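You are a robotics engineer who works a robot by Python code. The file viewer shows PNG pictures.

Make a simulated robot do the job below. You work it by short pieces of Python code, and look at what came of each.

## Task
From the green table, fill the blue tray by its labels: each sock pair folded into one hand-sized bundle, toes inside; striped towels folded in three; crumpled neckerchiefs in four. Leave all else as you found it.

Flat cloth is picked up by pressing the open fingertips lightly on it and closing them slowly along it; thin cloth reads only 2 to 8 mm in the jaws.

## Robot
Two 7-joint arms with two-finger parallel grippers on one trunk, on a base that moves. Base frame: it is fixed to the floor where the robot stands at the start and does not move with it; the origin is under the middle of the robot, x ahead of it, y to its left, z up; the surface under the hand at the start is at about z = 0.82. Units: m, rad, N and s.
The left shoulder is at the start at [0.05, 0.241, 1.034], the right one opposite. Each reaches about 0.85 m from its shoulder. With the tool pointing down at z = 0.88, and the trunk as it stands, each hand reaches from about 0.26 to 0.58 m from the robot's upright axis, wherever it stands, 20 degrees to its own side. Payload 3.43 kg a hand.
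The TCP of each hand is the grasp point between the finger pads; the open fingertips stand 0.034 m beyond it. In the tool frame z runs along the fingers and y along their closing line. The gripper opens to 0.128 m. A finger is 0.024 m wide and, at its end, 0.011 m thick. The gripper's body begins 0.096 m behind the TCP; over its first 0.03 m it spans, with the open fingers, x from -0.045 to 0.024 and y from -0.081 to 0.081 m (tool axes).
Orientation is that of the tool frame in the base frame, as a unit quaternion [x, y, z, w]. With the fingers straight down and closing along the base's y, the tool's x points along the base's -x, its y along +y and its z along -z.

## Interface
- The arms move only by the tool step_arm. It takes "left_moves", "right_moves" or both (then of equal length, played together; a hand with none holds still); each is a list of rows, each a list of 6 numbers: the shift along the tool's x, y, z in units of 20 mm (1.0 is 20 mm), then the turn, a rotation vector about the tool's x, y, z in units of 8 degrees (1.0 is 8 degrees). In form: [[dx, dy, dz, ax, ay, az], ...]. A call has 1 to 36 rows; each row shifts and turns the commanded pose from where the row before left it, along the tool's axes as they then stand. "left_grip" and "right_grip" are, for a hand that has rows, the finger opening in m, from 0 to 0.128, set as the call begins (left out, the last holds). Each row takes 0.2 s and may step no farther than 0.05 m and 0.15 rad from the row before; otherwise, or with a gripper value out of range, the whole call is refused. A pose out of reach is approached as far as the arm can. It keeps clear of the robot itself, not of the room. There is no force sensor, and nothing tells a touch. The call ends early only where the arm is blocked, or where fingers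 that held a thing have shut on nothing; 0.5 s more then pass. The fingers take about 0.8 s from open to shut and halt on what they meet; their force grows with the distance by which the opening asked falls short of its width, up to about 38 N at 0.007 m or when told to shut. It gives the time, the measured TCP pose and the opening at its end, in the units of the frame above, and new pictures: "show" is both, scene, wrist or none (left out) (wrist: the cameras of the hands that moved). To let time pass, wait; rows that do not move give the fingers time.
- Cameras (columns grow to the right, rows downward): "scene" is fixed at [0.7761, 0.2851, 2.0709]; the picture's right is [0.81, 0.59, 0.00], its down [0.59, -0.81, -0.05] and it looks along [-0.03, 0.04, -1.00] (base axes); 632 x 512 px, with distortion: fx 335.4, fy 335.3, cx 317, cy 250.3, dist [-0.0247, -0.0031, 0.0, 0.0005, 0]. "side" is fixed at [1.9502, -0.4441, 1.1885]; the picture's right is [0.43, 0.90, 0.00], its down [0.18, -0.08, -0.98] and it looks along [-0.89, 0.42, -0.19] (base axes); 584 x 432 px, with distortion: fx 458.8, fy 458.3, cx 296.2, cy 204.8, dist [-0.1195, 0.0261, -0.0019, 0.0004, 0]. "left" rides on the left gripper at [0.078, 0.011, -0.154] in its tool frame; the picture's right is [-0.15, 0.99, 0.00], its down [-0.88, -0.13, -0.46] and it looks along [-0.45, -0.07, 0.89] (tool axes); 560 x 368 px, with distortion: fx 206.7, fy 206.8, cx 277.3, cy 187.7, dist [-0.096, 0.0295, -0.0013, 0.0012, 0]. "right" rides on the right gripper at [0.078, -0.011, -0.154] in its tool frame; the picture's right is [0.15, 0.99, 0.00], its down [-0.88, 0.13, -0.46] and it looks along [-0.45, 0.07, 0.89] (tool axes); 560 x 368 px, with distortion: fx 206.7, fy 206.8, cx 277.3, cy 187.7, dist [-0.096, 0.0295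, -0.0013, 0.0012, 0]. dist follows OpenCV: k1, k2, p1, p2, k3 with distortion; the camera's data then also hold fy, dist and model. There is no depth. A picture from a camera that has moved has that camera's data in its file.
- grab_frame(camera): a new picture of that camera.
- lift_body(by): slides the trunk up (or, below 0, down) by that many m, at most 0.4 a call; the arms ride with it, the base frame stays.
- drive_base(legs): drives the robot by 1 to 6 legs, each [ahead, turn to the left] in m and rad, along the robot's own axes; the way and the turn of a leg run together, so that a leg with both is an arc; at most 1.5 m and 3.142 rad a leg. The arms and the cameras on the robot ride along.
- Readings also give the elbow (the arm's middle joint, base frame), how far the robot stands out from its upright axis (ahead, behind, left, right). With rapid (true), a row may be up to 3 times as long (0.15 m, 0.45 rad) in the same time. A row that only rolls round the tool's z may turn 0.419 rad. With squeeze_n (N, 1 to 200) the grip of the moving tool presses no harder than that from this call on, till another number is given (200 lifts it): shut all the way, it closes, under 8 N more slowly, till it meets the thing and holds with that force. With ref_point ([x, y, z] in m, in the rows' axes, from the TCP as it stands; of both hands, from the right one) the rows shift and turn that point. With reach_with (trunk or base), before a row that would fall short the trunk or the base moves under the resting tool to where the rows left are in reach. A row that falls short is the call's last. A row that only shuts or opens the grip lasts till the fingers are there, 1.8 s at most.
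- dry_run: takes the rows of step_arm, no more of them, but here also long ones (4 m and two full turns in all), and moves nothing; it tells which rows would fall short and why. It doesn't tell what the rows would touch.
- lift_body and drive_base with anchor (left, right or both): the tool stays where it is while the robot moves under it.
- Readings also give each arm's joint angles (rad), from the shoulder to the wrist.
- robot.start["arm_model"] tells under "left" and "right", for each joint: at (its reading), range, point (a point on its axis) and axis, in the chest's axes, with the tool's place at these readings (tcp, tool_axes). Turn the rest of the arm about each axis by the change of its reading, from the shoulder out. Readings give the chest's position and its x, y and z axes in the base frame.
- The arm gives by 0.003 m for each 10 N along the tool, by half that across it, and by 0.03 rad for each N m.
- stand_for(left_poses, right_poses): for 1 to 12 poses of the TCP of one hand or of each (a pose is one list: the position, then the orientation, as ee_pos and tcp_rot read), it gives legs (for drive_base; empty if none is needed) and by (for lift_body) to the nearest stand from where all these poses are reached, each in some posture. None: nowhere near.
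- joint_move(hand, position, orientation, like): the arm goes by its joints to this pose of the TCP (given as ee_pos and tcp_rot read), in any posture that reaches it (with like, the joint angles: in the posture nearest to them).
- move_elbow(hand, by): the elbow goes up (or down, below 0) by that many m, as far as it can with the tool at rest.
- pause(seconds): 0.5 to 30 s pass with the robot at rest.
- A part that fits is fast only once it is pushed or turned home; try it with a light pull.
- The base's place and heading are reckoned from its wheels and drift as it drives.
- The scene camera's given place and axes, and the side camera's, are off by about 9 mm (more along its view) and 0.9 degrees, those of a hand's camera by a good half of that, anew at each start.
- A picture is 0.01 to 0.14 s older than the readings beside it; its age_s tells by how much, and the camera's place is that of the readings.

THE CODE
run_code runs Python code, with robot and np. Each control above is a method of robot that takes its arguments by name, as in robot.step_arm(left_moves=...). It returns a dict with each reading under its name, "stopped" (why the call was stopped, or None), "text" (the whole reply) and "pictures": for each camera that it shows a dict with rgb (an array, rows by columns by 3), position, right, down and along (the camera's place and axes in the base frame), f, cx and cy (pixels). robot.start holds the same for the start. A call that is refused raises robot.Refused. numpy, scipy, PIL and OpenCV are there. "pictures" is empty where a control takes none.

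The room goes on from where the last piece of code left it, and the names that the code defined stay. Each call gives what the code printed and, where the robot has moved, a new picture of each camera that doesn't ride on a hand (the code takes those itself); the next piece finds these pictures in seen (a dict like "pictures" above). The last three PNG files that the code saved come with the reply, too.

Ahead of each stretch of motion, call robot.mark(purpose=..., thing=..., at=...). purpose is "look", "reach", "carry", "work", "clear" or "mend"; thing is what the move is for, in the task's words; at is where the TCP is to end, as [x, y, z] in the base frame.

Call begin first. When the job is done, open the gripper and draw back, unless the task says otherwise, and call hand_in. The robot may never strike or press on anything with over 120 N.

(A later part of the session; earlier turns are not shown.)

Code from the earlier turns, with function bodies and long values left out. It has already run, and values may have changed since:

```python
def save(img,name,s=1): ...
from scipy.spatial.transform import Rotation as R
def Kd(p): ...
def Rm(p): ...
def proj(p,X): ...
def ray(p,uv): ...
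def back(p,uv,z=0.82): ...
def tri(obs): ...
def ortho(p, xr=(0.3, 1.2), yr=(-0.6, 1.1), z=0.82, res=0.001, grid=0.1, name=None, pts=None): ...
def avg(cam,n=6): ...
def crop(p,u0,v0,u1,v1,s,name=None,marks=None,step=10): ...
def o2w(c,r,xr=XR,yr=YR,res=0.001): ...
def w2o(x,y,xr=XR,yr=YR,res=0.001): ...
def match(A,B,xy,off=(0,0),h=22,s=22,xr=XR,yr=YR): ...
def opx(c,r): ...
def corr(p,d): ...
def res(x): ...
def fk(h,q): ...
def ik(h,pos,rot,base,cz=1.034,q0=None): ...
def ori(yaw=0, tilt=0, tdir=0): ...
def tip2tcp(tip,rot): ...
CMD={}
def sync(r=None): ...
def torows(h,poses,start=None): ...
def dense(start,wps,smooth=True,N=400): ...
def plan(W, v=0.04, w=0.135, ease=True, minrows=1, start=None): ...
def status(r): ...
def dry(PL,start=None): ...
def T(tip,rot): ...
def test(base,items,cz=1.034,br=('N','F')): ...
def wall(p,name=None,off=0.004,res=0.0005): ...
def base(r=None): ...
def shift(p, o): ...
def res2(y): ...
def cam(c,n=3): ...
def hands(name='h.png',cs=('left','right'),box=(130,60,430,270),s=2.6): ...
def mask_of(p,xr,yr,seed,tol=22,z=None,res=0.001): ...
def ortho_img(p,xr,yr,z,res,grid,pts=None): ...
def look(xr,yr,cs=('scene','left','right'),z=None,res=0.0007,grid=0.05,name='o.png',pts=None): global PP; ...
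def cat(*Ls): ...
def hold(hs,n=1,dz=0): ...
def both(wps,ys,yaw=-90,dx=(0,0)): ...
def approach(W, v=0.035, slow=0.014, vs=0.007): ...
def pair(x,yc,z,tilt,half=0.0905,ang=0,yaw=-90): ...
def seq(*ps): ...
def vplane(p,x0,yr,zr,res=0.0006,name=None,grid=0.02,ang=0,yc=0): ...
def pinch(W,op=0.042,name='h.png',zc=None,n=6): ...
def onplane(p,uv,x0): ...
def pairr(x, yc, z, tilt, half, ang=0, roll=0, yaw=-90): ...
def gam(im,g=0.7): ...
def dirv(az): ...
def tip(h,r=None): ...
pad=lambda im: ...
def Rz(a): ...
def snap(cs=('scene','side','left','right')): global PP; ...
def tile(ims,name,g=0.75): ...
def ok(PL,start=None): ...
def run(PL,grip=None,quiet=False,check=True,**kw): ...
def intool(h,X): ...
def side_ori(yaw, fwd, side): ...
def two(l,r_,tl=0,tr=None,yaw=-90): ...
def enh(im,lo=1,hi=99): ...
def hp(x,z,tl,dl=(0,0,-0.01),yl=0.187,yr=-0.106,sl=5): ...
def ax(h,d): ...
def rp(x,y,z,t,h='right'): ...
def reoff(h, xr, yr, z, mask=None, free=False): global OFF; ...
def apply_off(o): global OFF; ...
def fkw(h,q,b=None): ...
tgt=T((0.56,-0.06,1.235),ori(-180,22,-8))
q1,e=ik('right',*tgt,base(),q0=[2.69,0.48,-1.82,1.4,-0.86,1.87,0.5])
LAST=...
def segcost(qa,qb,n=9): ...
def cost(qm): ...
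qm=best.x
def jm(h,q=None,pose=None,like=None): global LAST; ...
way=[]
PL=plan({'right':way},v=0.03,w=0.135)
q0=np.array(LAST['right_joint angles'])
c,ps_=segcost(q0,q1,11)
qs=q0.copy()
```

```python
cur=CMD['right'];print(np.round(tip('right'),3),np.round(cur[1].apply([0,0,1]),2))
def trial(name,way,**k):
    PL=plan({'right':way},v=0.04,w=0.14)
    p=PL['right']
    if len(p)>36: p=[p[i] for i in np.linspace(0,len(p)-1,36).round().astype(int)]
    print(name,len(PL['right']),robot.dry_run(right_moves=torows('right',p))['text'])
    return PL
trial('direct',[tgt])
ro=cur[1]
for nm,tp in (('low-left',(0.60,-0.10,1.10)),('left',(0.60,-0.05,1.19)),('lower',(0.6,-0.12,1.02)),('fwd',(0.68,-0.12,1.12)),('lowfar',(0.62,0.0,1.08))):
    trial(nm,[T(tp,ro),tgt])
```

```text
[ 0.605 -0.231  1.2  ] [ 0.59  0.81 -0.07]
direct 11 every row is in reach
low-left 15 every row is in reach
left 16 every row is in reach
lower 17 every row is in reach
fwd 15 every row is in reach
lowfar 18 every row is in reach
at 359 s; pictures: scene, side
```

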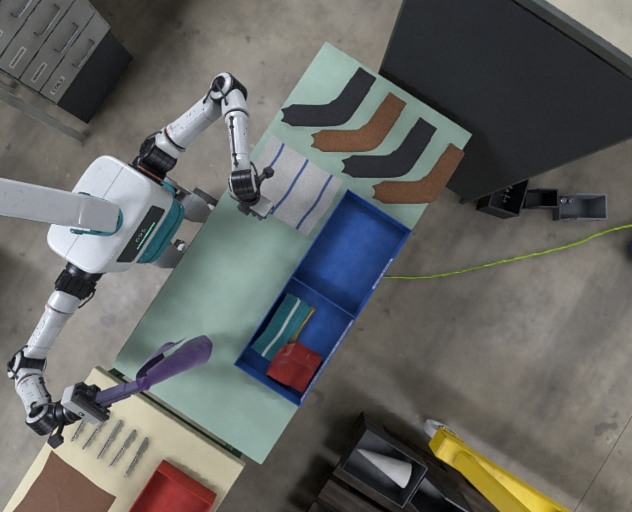

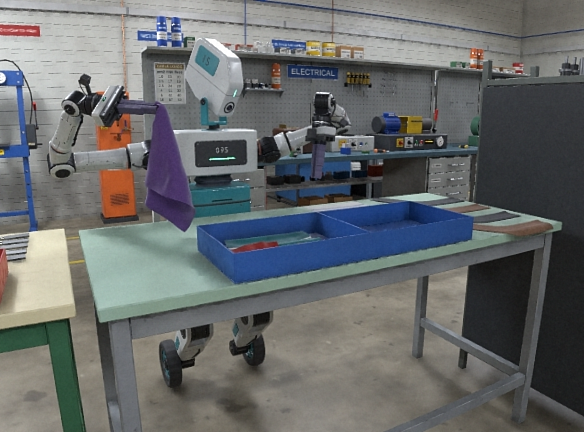

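```python
trial('ext',[tgt,T((0.612,0.034,0.9),ori(-90))])
rL=ori(-90,62,-90)
robot.mark(purpose='carry',thing='purple neckerchief',at=[float(v) for v in tgt[0]])
PL=plan({'right':[tgt],'left':[T((0.56,0.14,0.99),rL)]},v=0.03,w=0.11)
r=run(PL,grip={'left':0.03})
```

```text
ext 23 every row is in reach
left tip [0.5606 0.1397 0.9908] err mm [ 0.6 -0.4  0.9] deg 0.4 w 0.0297 q [1.89, 1.1, -1.7, 1.86, 2.65, -1.03, -1.08] el [0.322, 0.556, 1.081]
right tip [ 0.5607 -0.0604  1.2351] err mm [ 0.6 -0.6  0.1] deg 0.4 w 0.0015 q [2.68, 0.28, -1.68, 1.12, -1.01, 2.01, 0.94] el [0.349, -0.261, 1.305]
t 364.8 base [0.149, 0.0452, 0.055] chest [0.1471, 0.0382, 1.0339] stopped None
at 365 s; pictures: scene, side
```

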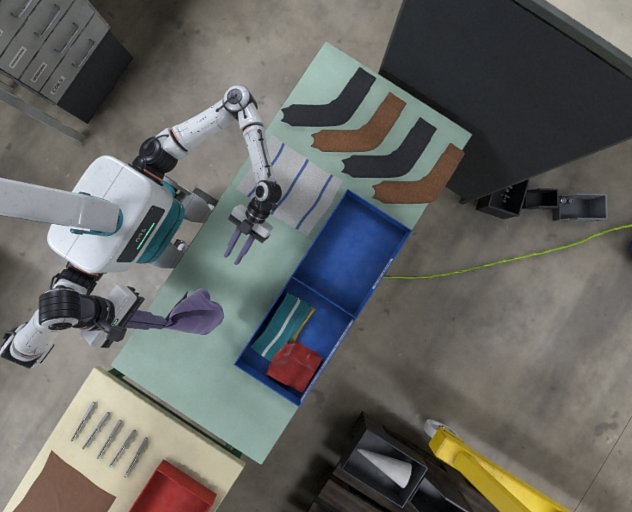

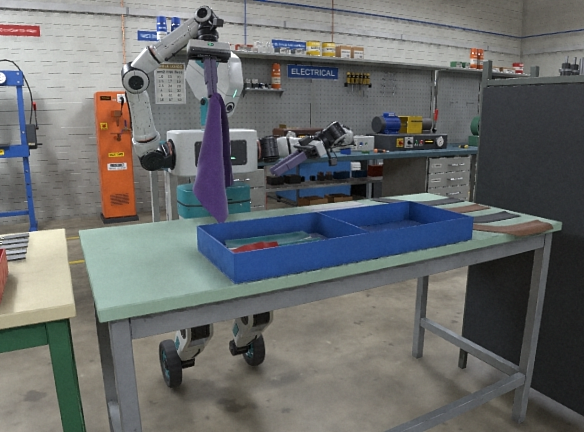

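```python
PP={c:cam(c,1) for c in ('scene','side','right','left')}
tile([crop(PP['left'],200,60,360,260,4.5),crop(PP['side'],175,130,265,240,8)],'a.png',0.55)
tile([crop(PP['scene'],150,280,240,360,9),crop(PP['right'],220,60,380,220,4.5)],'b.png',0.55)
```

```text
at 369 s; pictures: a.png, b.png
```

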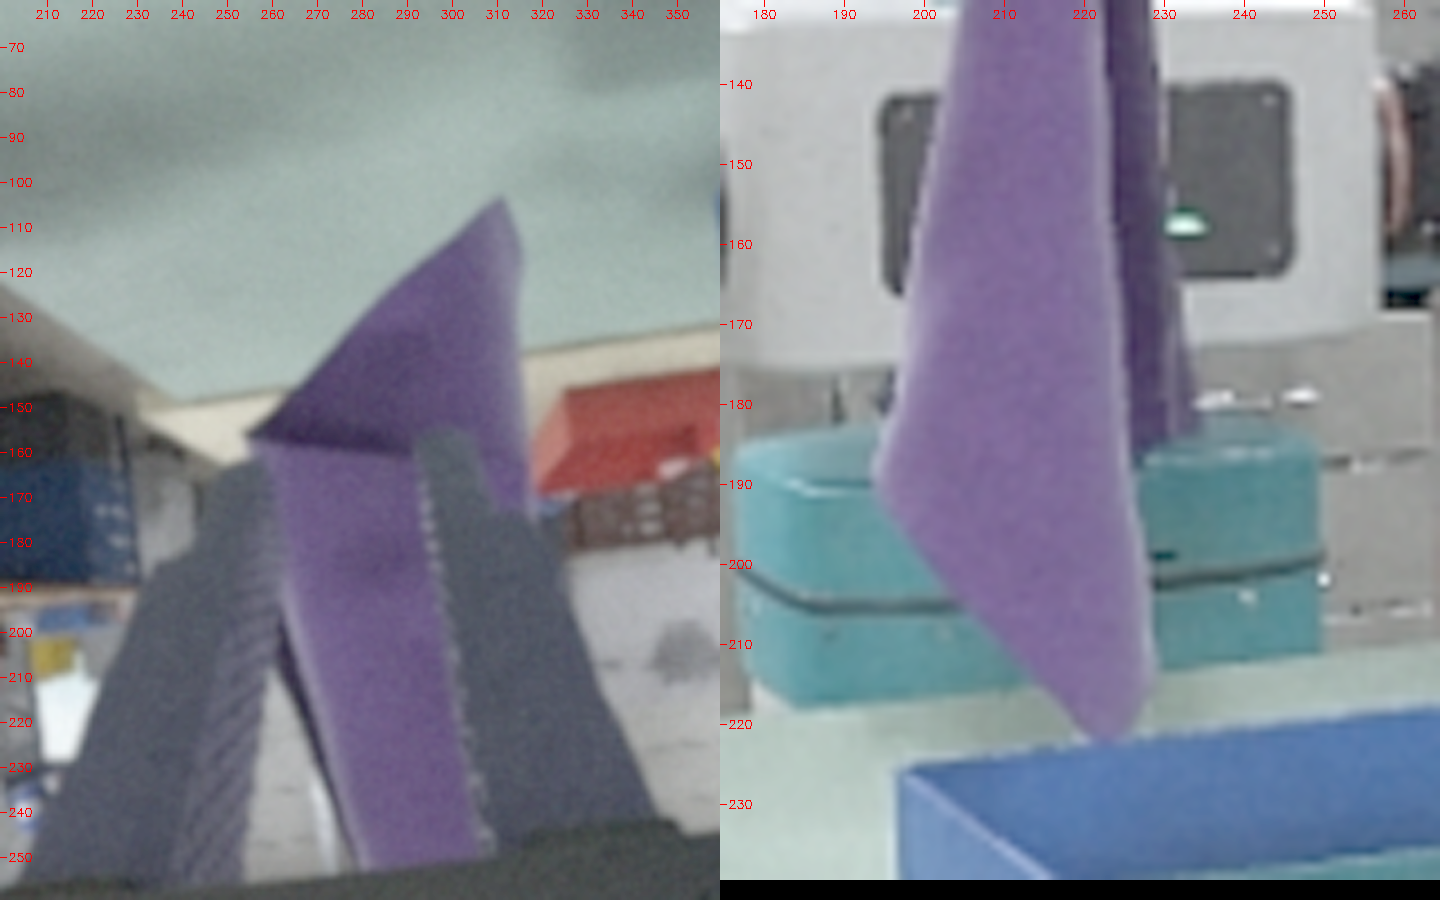

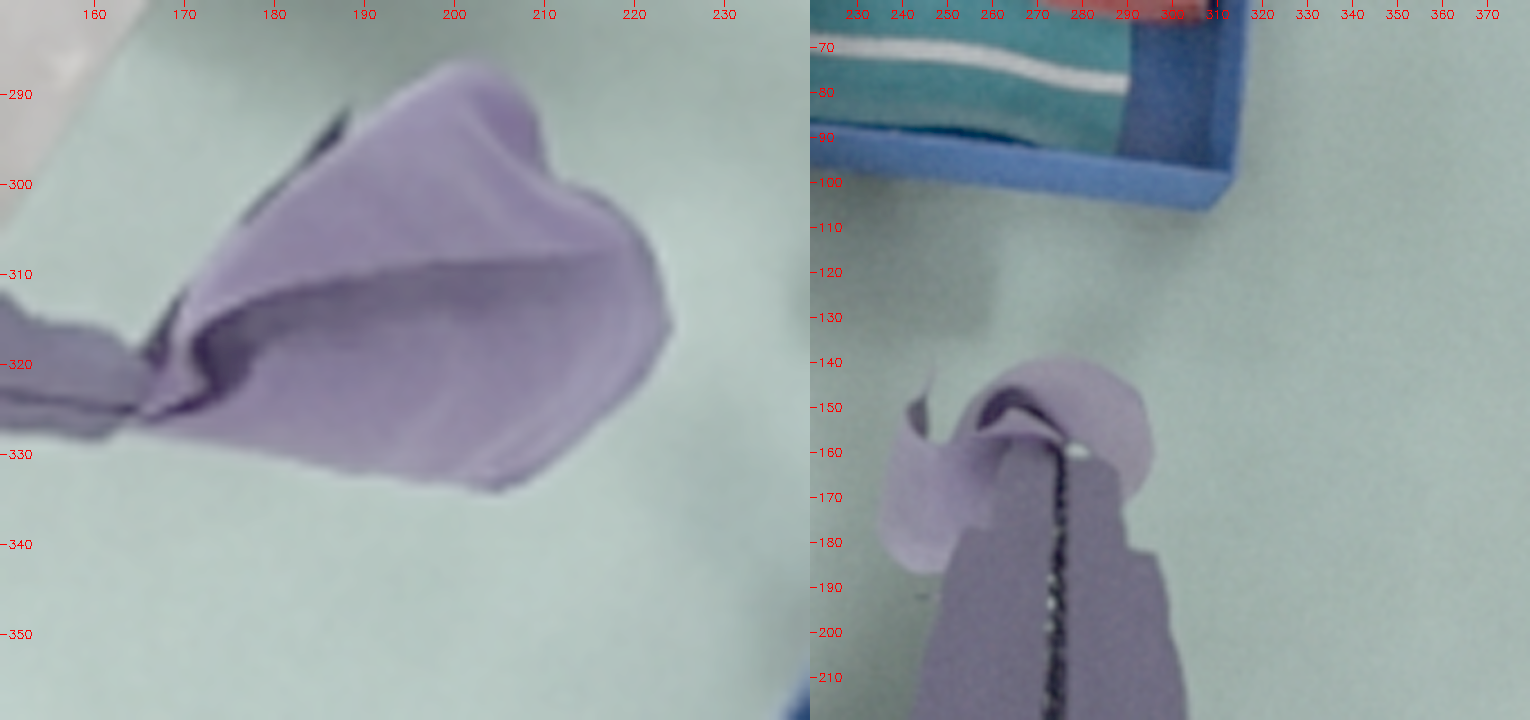

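```python
PP={c:cam(c,3) for c in ('scene','side','right','left')}
pl,ps,pd,pr=PP['left'],PP['scene'],PP['side'],PP['right']
tile([crop(pr,225,125,305,200,9),crop(pd,210,155,250,200,16)],'a.png',0.5)
tile([crop(ps,160,280,230,340,11),crop(pl,235,95,335,260,5)],'b.png',0.5)
for a,b in (((246,142),(234,183)),((246,142),(230,176))):
    X,e=tri([(pr,a),(pd,b)]);print(np.round(X,3),e,{c:np.round(proj(PP[c],X)[0],0).tolist() for c in ('left','scene')})
```

```text
[ 0.614 -0.015  0.973] [array([2., 1.]), array([ 1.5, -0.2])] {'left': [315.0, 165.0], 'scene': [220.0, 306.0]}
[ 0.61  -0.021  0.995] [array([4.1, 2. ]), array([ 3.1, -0.4])] {'left': [314.0, 179.0], 'scene': [216.0, 307.0]}
at 369 s; pictures: a.png, b.png
```

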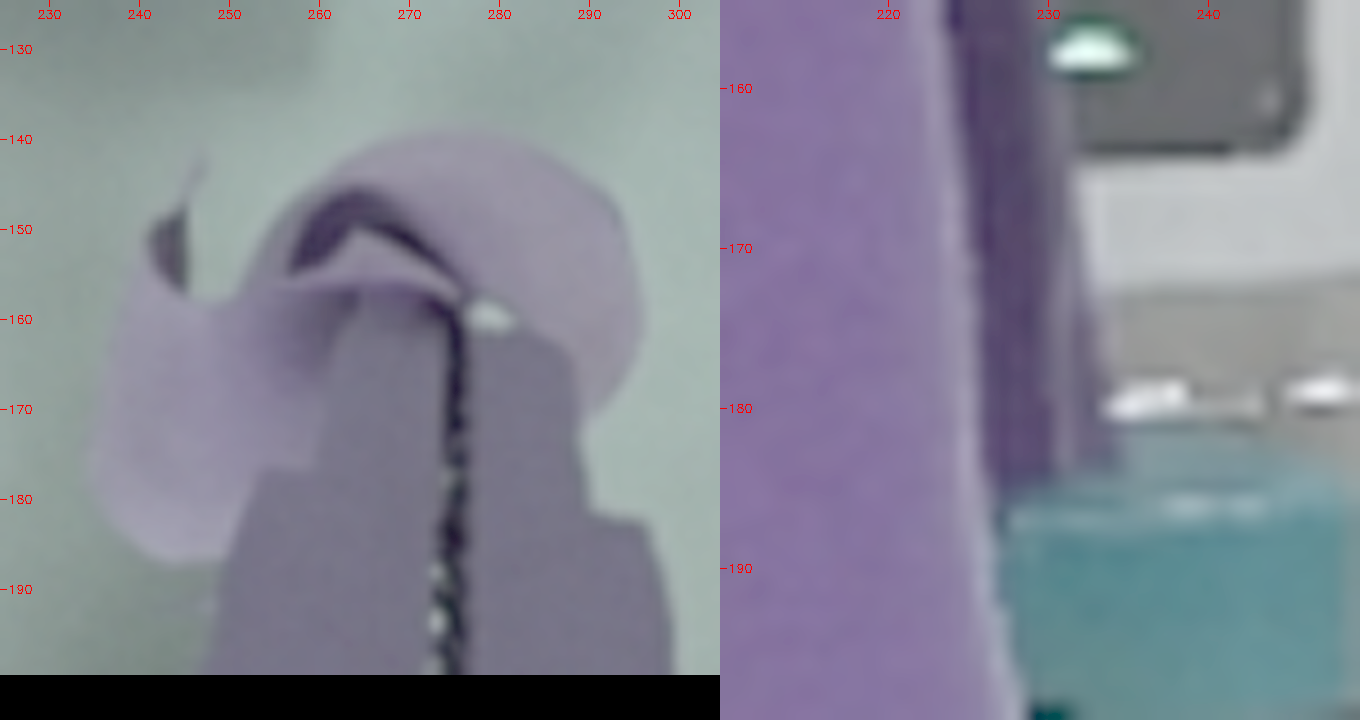

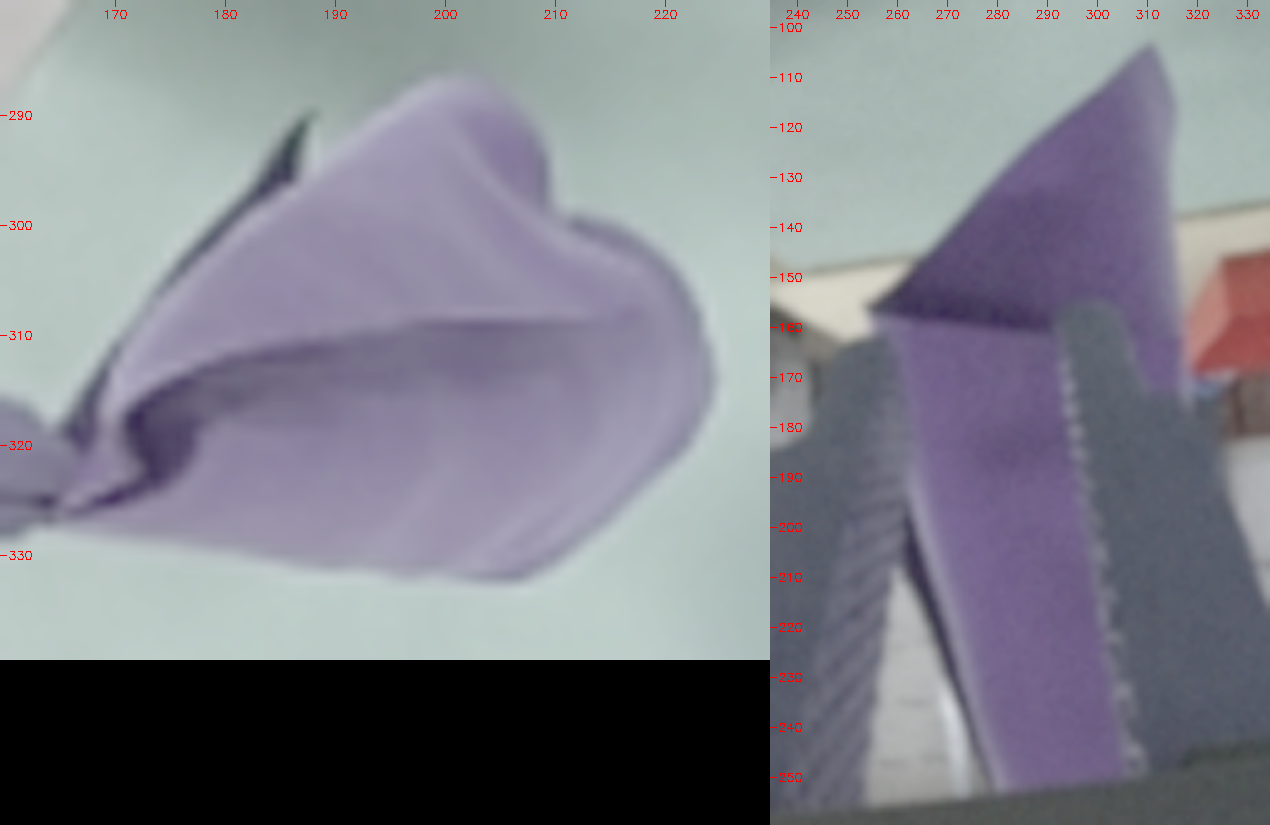

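```python
tg=T((0.565,-0.06,1.228),ori(-98,23,0))
robot.mark(purpose='carry',thing='purple neckerchief',at=[float(v) for v in tg[0]])
r=run(plan({'right':[tg]},v=0.03,w=0.12))
```

```text
left tip [0.5607 0.1399 0.9901] err mm [ 0.6 -0.   0. ] deg 0.2 w 0.0297 q [1.88, 1.1, -1.69, 1.86, 2.66, -1.02, -1.09] el [0.321, 0.557, 1.08]
right tip [ 0.5652 -0.0601  1.2282] err mm [ 0.3 -0.1  0.2] deg 0.3 w 0.0015 q [2.62, 0.34, -1.59, 1.19, -1.06, 1.99, -0.43] el [0.362, -0.277, 1.293]
t 372.5 base [0.149, 0.0453, 0.055] chest [0.1471, 0.0384, 1.034] stopped None
at 373 s; pictures: scene, side
```

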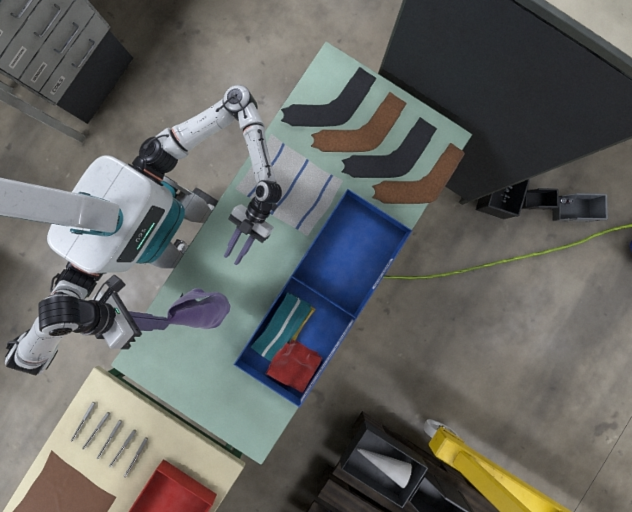

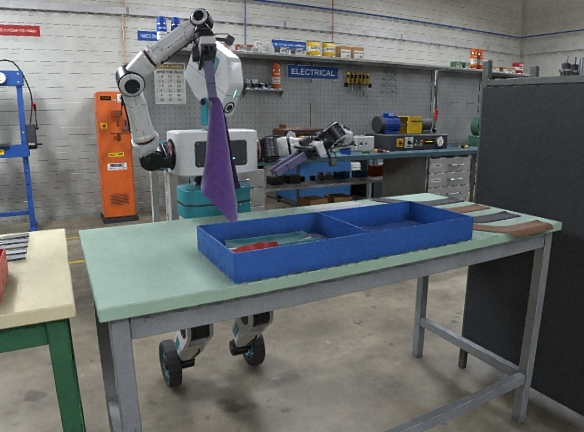

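```python
PP={c:cam(c,2) for c in ('scene','side','right','left')}
pl,ps,pd,pr=PP['left'],PP['scene'],PP['side'],PP['right']
tile([crop(pr,200,80,310,200,7),crop(pd,190,145,255,225,11)],'a.png',0.5)
tile([crop(ps,155,275,235,345,10),crop(pl,225,95,335,260,5)],'b.png',0.5)
```

```text
at 374 s; pictures: a.png, b.png
```

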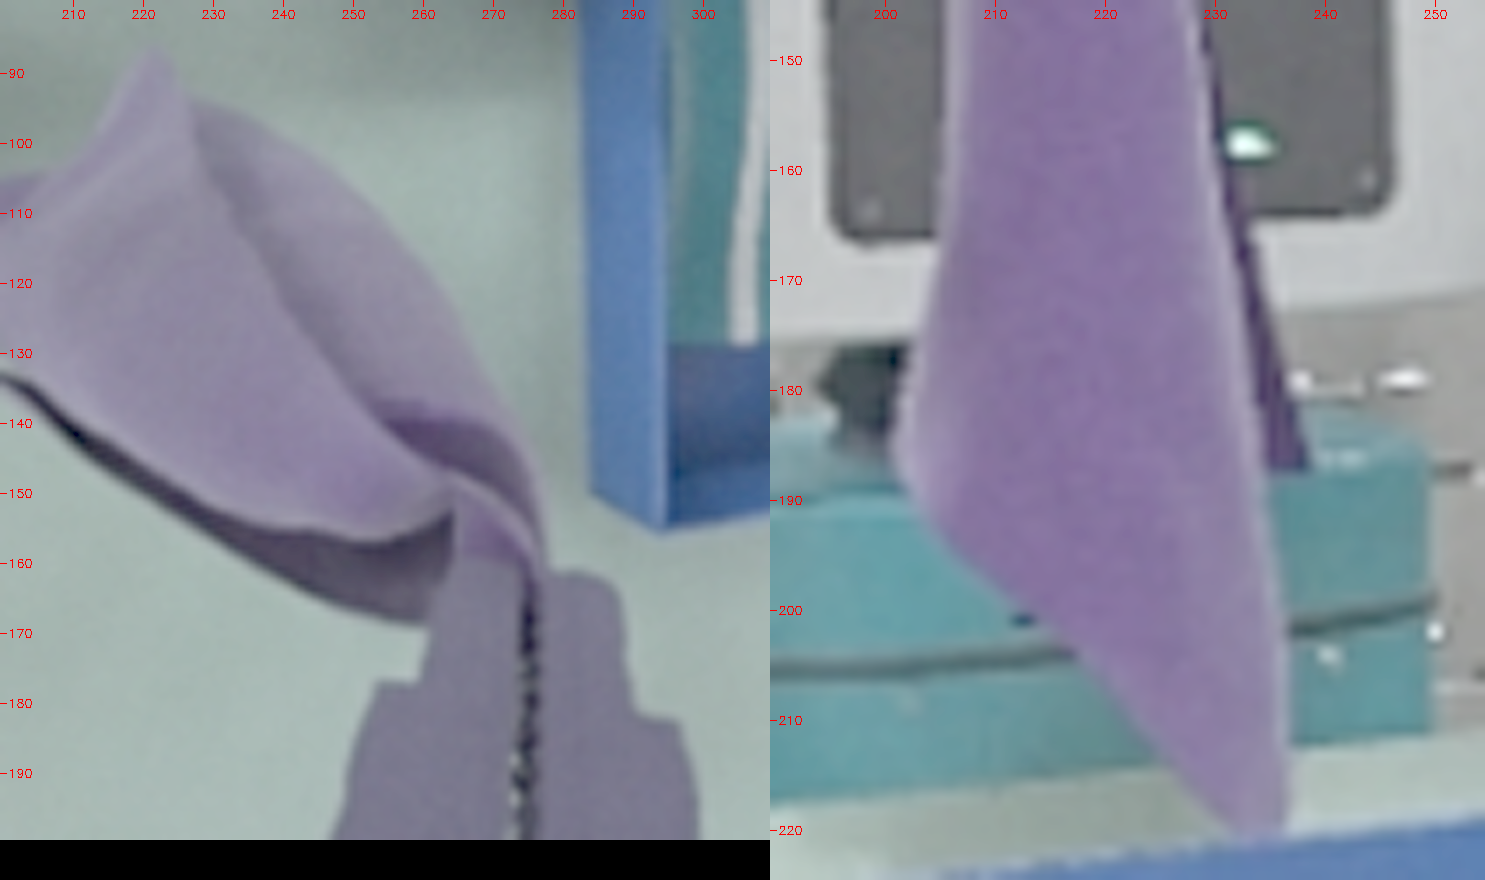

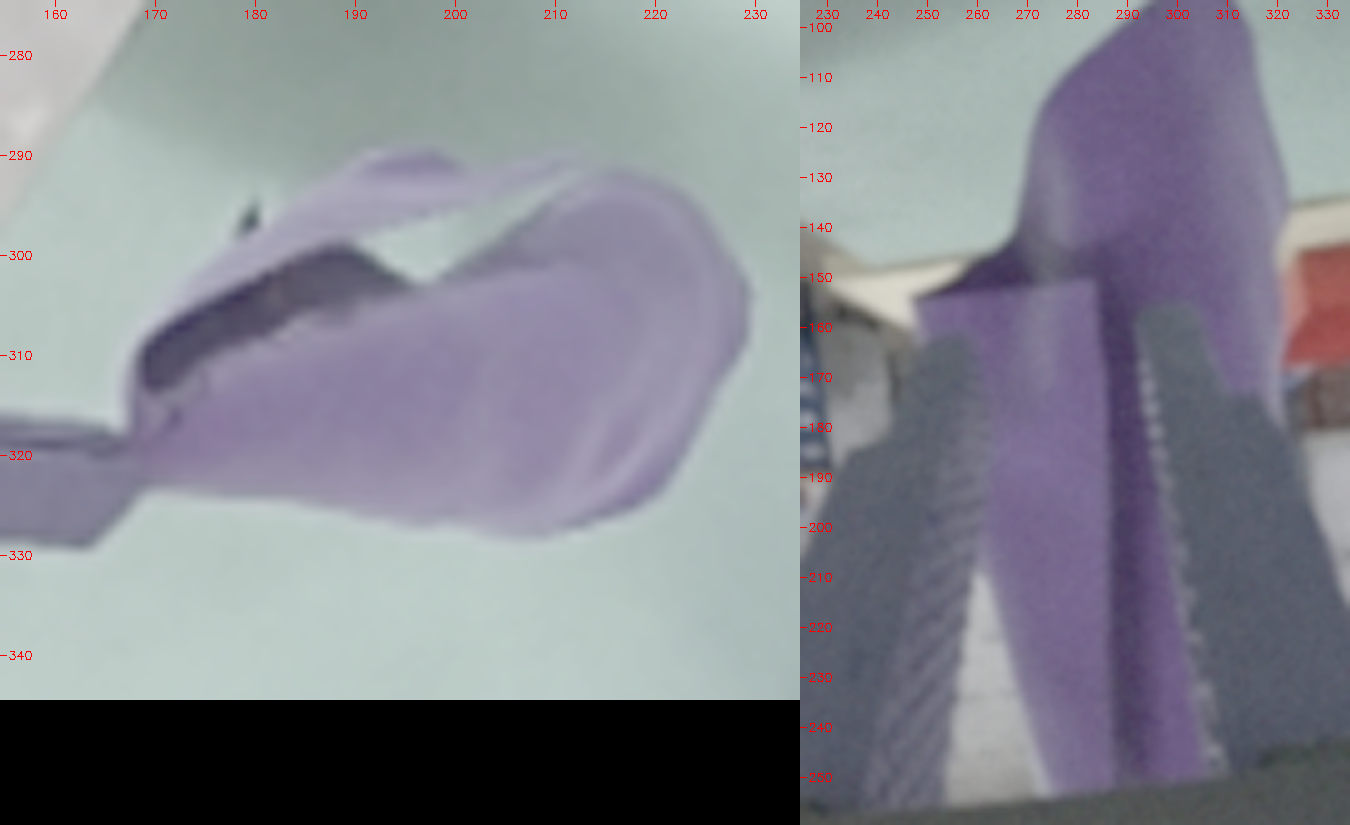

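```python
X,e=tri([(pr,(222,86)),(pd,(238.5,187)),(ps,(213,289.5)),(pl,(283.5,150.5))]);print(np.round(X,4),e)
X2,e=tri([(pr,(222,86)),(pl,(283.5,150.5))]);print(np.round(X2,4),e)
X3,e=tri([(pd,(238.5,187)),(ps,(213,289.5))]);print(np.round(X3,4),e)
print('edge',np.round(back(pr,[(217,94),(212,102),(203,105)],X2[2]-0.004),3))
print('edgeL',[np.round(onplane(pl,uv,x),3) for uv,x in (((275,151),0.553),((270,152),0.545))])
print('cone',np.round(back(pr,[(228,94),(240,99)],0.95),3),np.round(back(ps,[(210,294),(205,298),(216,291)],0.96),3))
```

```text
[0.5645 0.0143 0.95  ] [array([-0.6,  2.5]), array([0.7, 0.1]), array([ 1.3, -0.3]), array([-1.2,  1.5])]
[0.5665 0.0189 0.9488] [array([ 0.1, -0. ]), array([-0.1,  0. ])]
[0.5618 0.012  0.9505] [array([-0.3, -0.1]), array([ 0.2, -0.1])]
edge [[ 0.555  0.004  0.945]
 [ 0.544 -0.011  0.945]
 [ 0.525 -0.015  0.945]]
edgeL [array([0.553, 0.01 , 0.946]), array([0.545, 0.011, 0.947])]
cone [[ 0.577  0.004  0.95 ]
 [ 0.601 -0.007  0.95 ]] [[ 0.564 -0.005  0.96 ]
 [ 0.557 -0.025  0.96 ]
 [ 0.574  0.015  0.96 ]]
at 374 s; pictures: none, as the robot has not moved
```

```python
az=240;rL=ori(az-360,75,az)
dz=rL.apply([0,0,1]);up=-rL.apply([1,0,0]);print(np.round(dz,2),np.round(up,2))
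g=X2+0.016*dz+0.011*up+0.0015*dirv(150);print(np.round(g,4))
robot.mark(purpose='reach',thing='purple neckerchief',at=[float(v) for v in tip2tcp(g,rL)])
r=run(plan({'left':[T(g-0.06*dz,rL),T(g,rL)]},v=0.022),grip={'left':0.025})
PP={c:cam(c,3) for c in ('scene','side','right','left')}
tile([crop(PP['right'],185,50,265,130,10),crop(PP['left'],230,115,330,225,7)],'a.png',0.5)
tile([crop(PP['scene'],185,265,240,315,14),crop(PP['side'],215,160,265,210,14)],'b.png',0.5)
```

```text
[-0.48 -0.84 -0.26] [-0.13 -0.22  0.97]
[0.556  0.0038 0.9553]
left tip [0.556  0.0031 0.9553] err mm [-0.  -0.6  0.1] deg 0.2 w 0.0248 q [1.28, 0.44, -1.11, 1.33, 2.49, -1.43, -1.27] el [0.456, 0.412, 0.959]
right tip [ 0.5653 -0.0602  1.2282] err mm [ 0.3 -0.3  0.2] deg 0.2 w 0.0015 q [2.62, 0.35, -1.58, 1.19, -1.06, 1.99, -0.44] el [0.362, -0.278, 1.293]
t 376.1 base [0.149, 0.0453, 0.055] chest [0.1472, 0.0384, 1.0333] stopped None
at 377 s; pictures: scene, side, a.png, b.png
```

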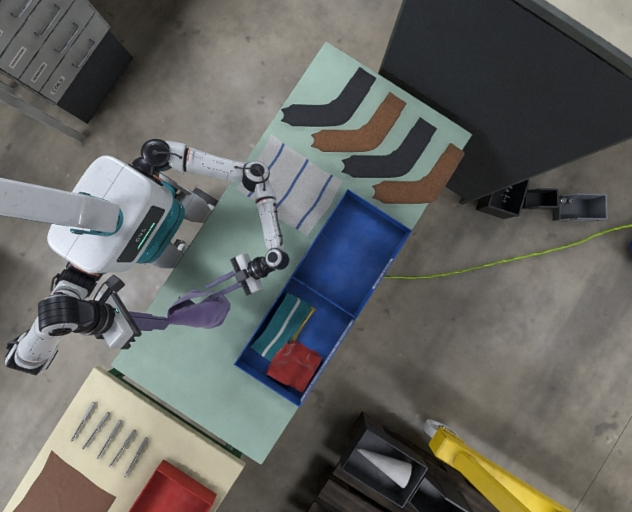

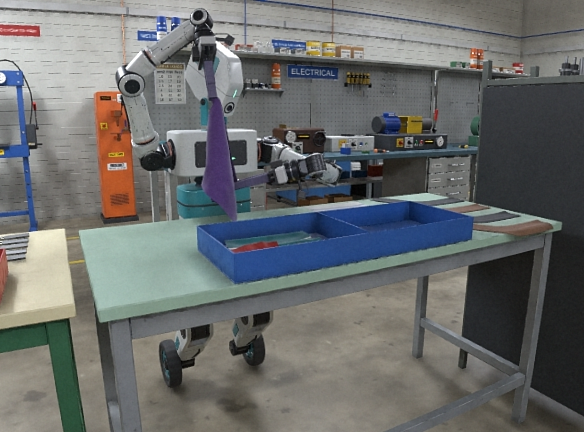

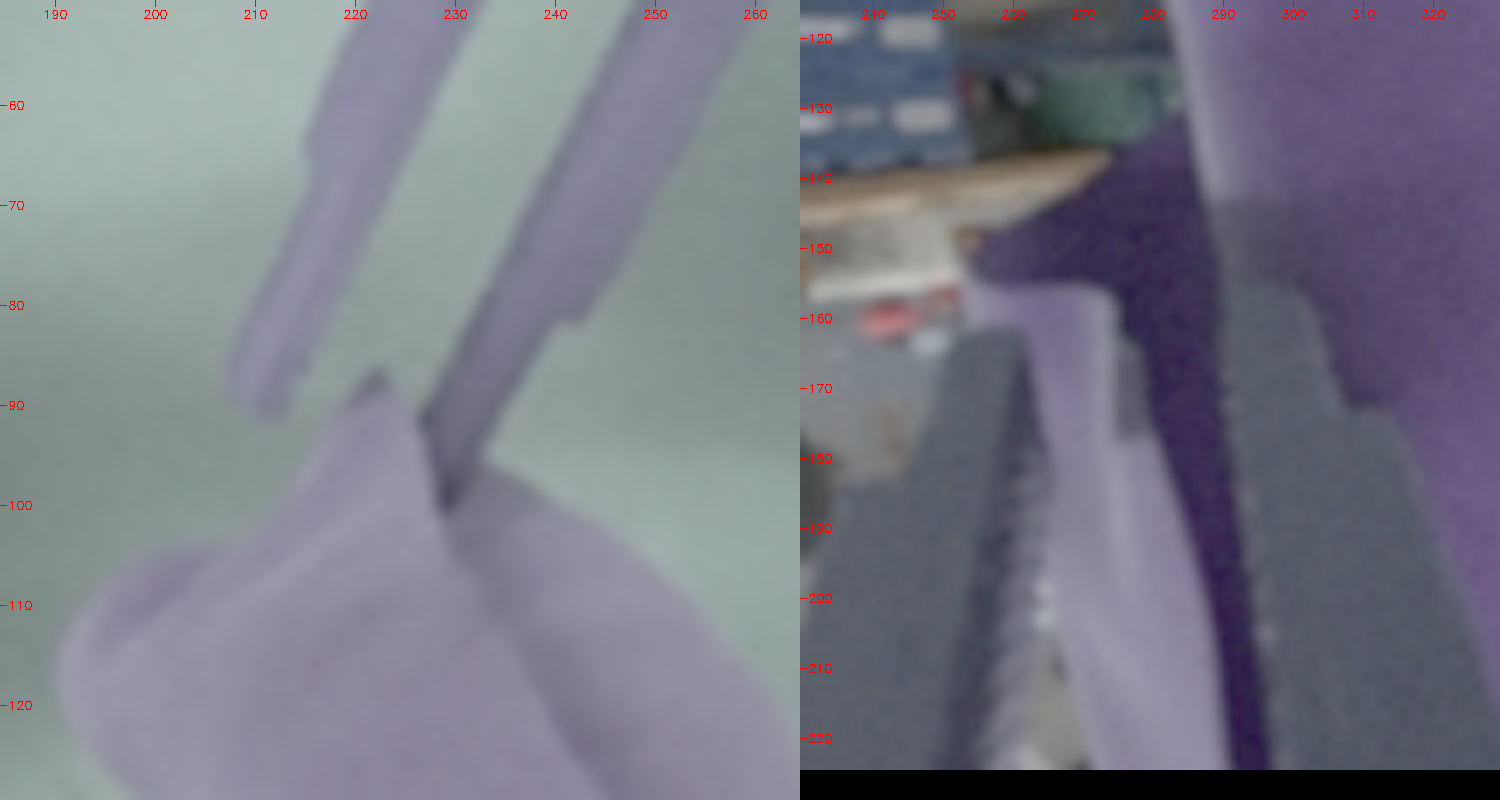

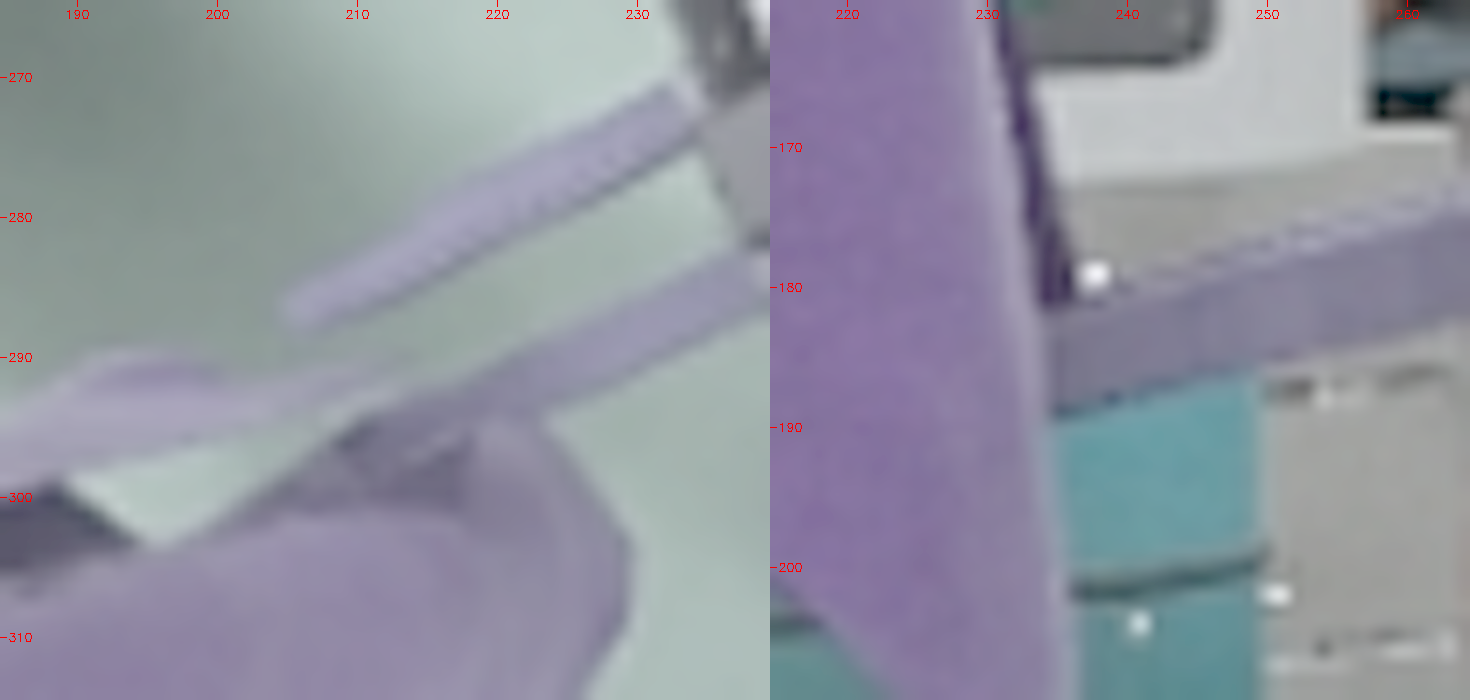

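```python
r=run(hold(['left'],2),grip={'left':0},squeeze_n=30)
assert r['left_width']>0.0005
robot.mark(purpose='work',thing='purple neckerchief',at=[0.55,0.18,1.2])
W={'left':[T((0.565,0.06,0.985),ori(-112,62,245)),T((0.56,0.135,1.07),ori(-98,36,275)),T((0.55,0.18,1.17),ori(-90,15,0))],
   'right':[T((0.56,-0.07,1.215),ori(-96,21,0)),T((0.555,-0.085,1.195),ori(-93,18,0)),T((0.55,-0.10,1.17),ori(-90,15,0))]}
PL=plan(W,v=0.03,w=0.12)
print(len(PL['left']),[round(float(np.linalg.norm((a[0]+a[1].apply([0,0,.034]))-(b[0]+b[1].apply([0,0,.034])))),3) for a,b in zip(PL['left'],PL['right'])])
ok(PL)
```

```text
left tip [0.5562 0.0035 0.9555] err mm [ 0.2 -0.2  0.3] deg 0.2 w 0.0018 q [1.28, 0.44, -1.12, 1.33, 2.49, -1.44, -1.28] el [0.456, 0.412, 0.96]
right tip [ 0.5651 -0.0601  1.2284] err mm [ 0.1 -0.2  0.4] deg 0.2 w 0.0015 q [2.62, 0.34, -1.58, 1.19, -1.06, 1.99, -0.44] el [0.362, -0.278, 1.293]
t 378.1 base [0.149, 0.0453, 0.055] chest [0.1471, 0.0384, 1.0334] stopped None
14 [0.276, 0.269, 0.263, 0.259, 0.256, 0.254, 0.253, 0.253, 0.255, 0.259, 0.264, 0.27, 0.277, 0.28]
at 378 s; pictures: scene, side
```

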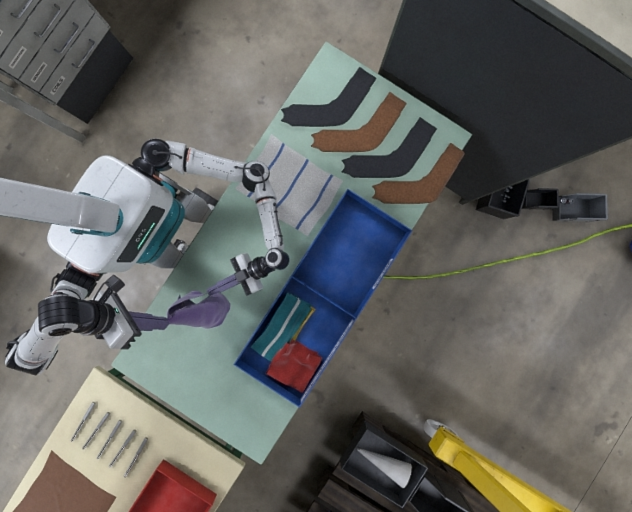

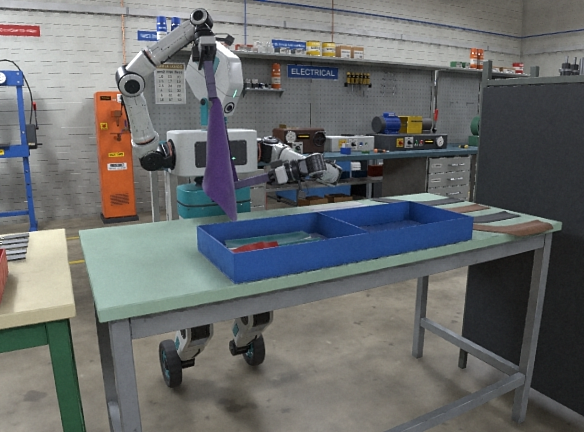

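```python
r=run(PL)
```

```text
left tip [0.5512 0.1804 1.1708] err mm [1.3 0.5 0.9] deg 0.3 w 0.0018 q [2.47, 0.42, -1.51, 1.32, 2.11, -1.99, -0.58] el [0.359, 0.398, 1.264]
right tip [ 0.5505 -0.1001  1.17  ] err mm [ 0.4  0.  -0. ] deg 0.2 w 0.0015 q [2.59, 0.52, -1.65, 1.42, -0.96, 1.96, -0.53] el [0.365, -0.328, 1.271]
t 381.4 base [0.149, 0.0453, 0.055] chest [0.1471, 0.0385, 1.0345] stopped None
at 382 s; pictures: scene, side
```

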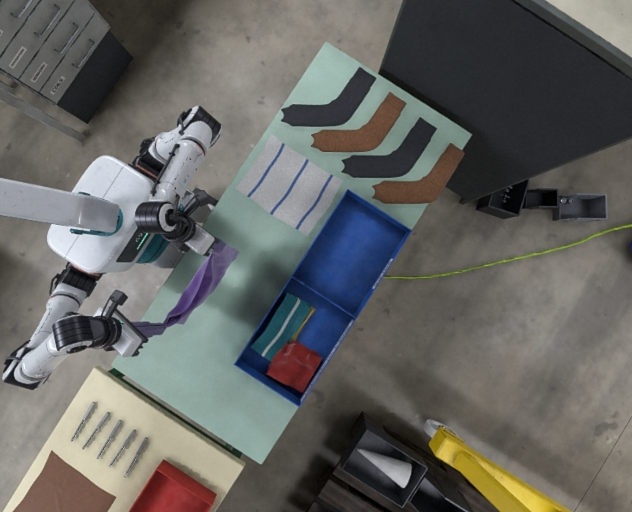

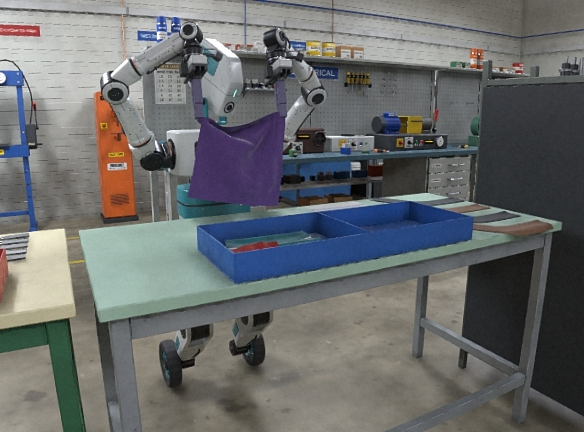

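```python
PP={c:cam(c,3) for c in ('scene','side','right','left')}
pl,ps,pd,pr=PP['left'],PP['scene'],PP['side'],PP['right']
tile([crop(pd,185,90,305,230,6),crop(ps,140,220,270,350,6)],'a.png',0.6)
hands('b.png')
```

```text
at 383 s; pictures: a.png, b.png
```

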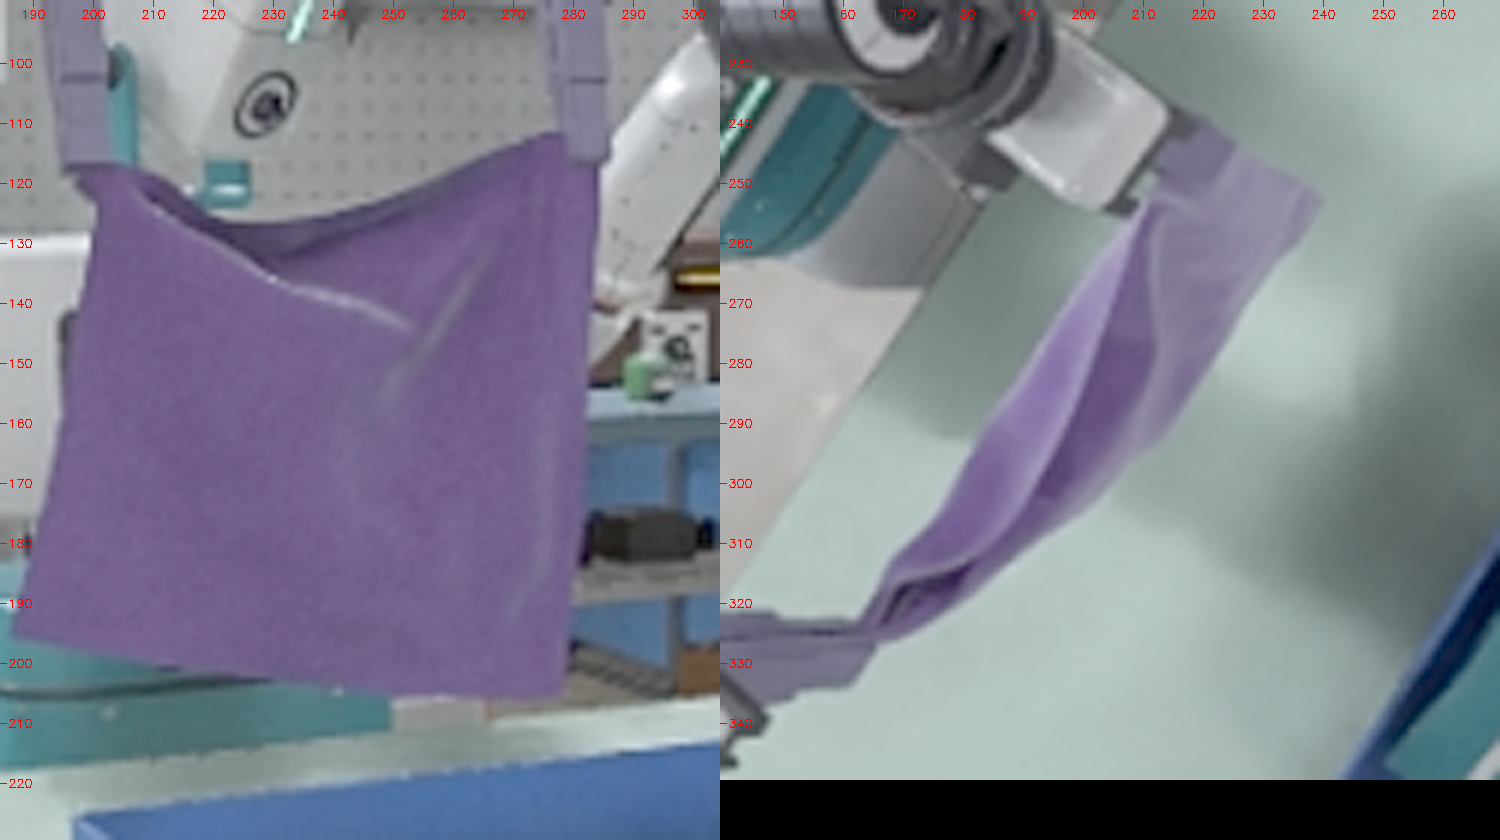

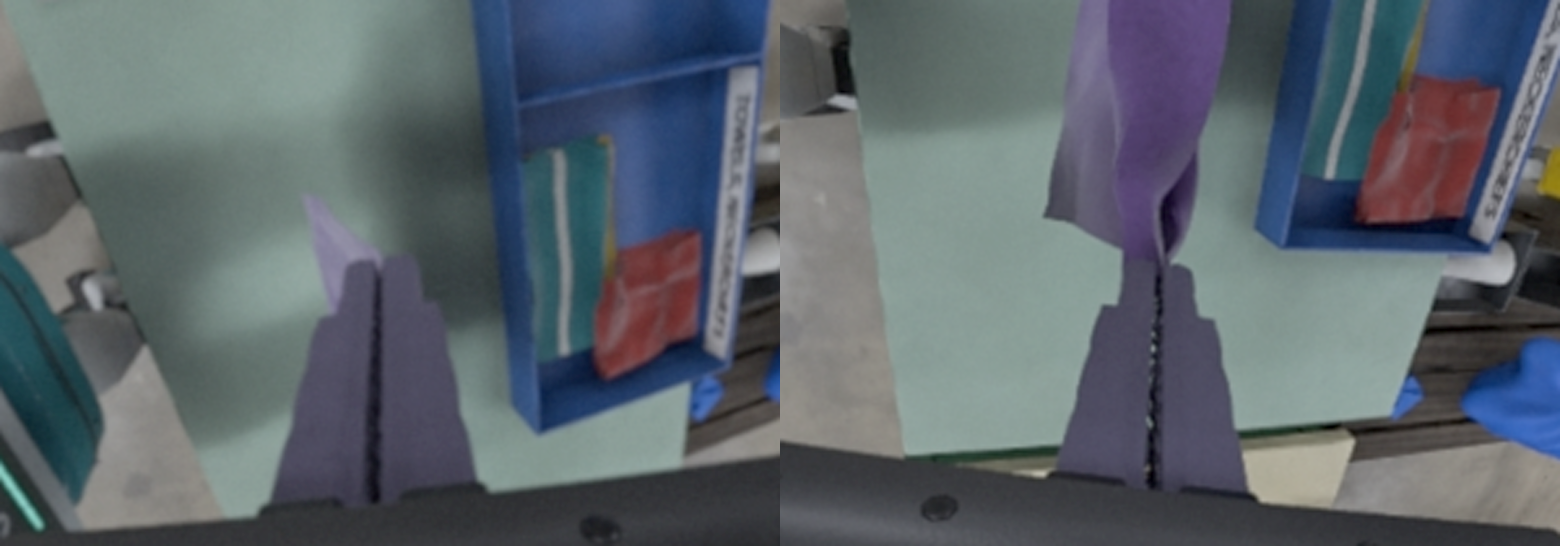

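```python
PP={c:cam(c,8) for c in ('scene','side','right')}
ps,pd,pr=PP['scene'],PP['side'],PP['right']
tile([crop(pd,188,105,238,145,16),crop(pr,235,95,310,185,9)],'a.png',0.55)
im=vplane(pd,0.55,(-0.17,0.23),(0.84,1.21),res=0.0005);save(gam(im),'b.png')
tile([crop(ps,148,295,198,340,16)],'c.png',0.55)
```

```text
at 383 s; pictures: a.png, b.png, c.png
```

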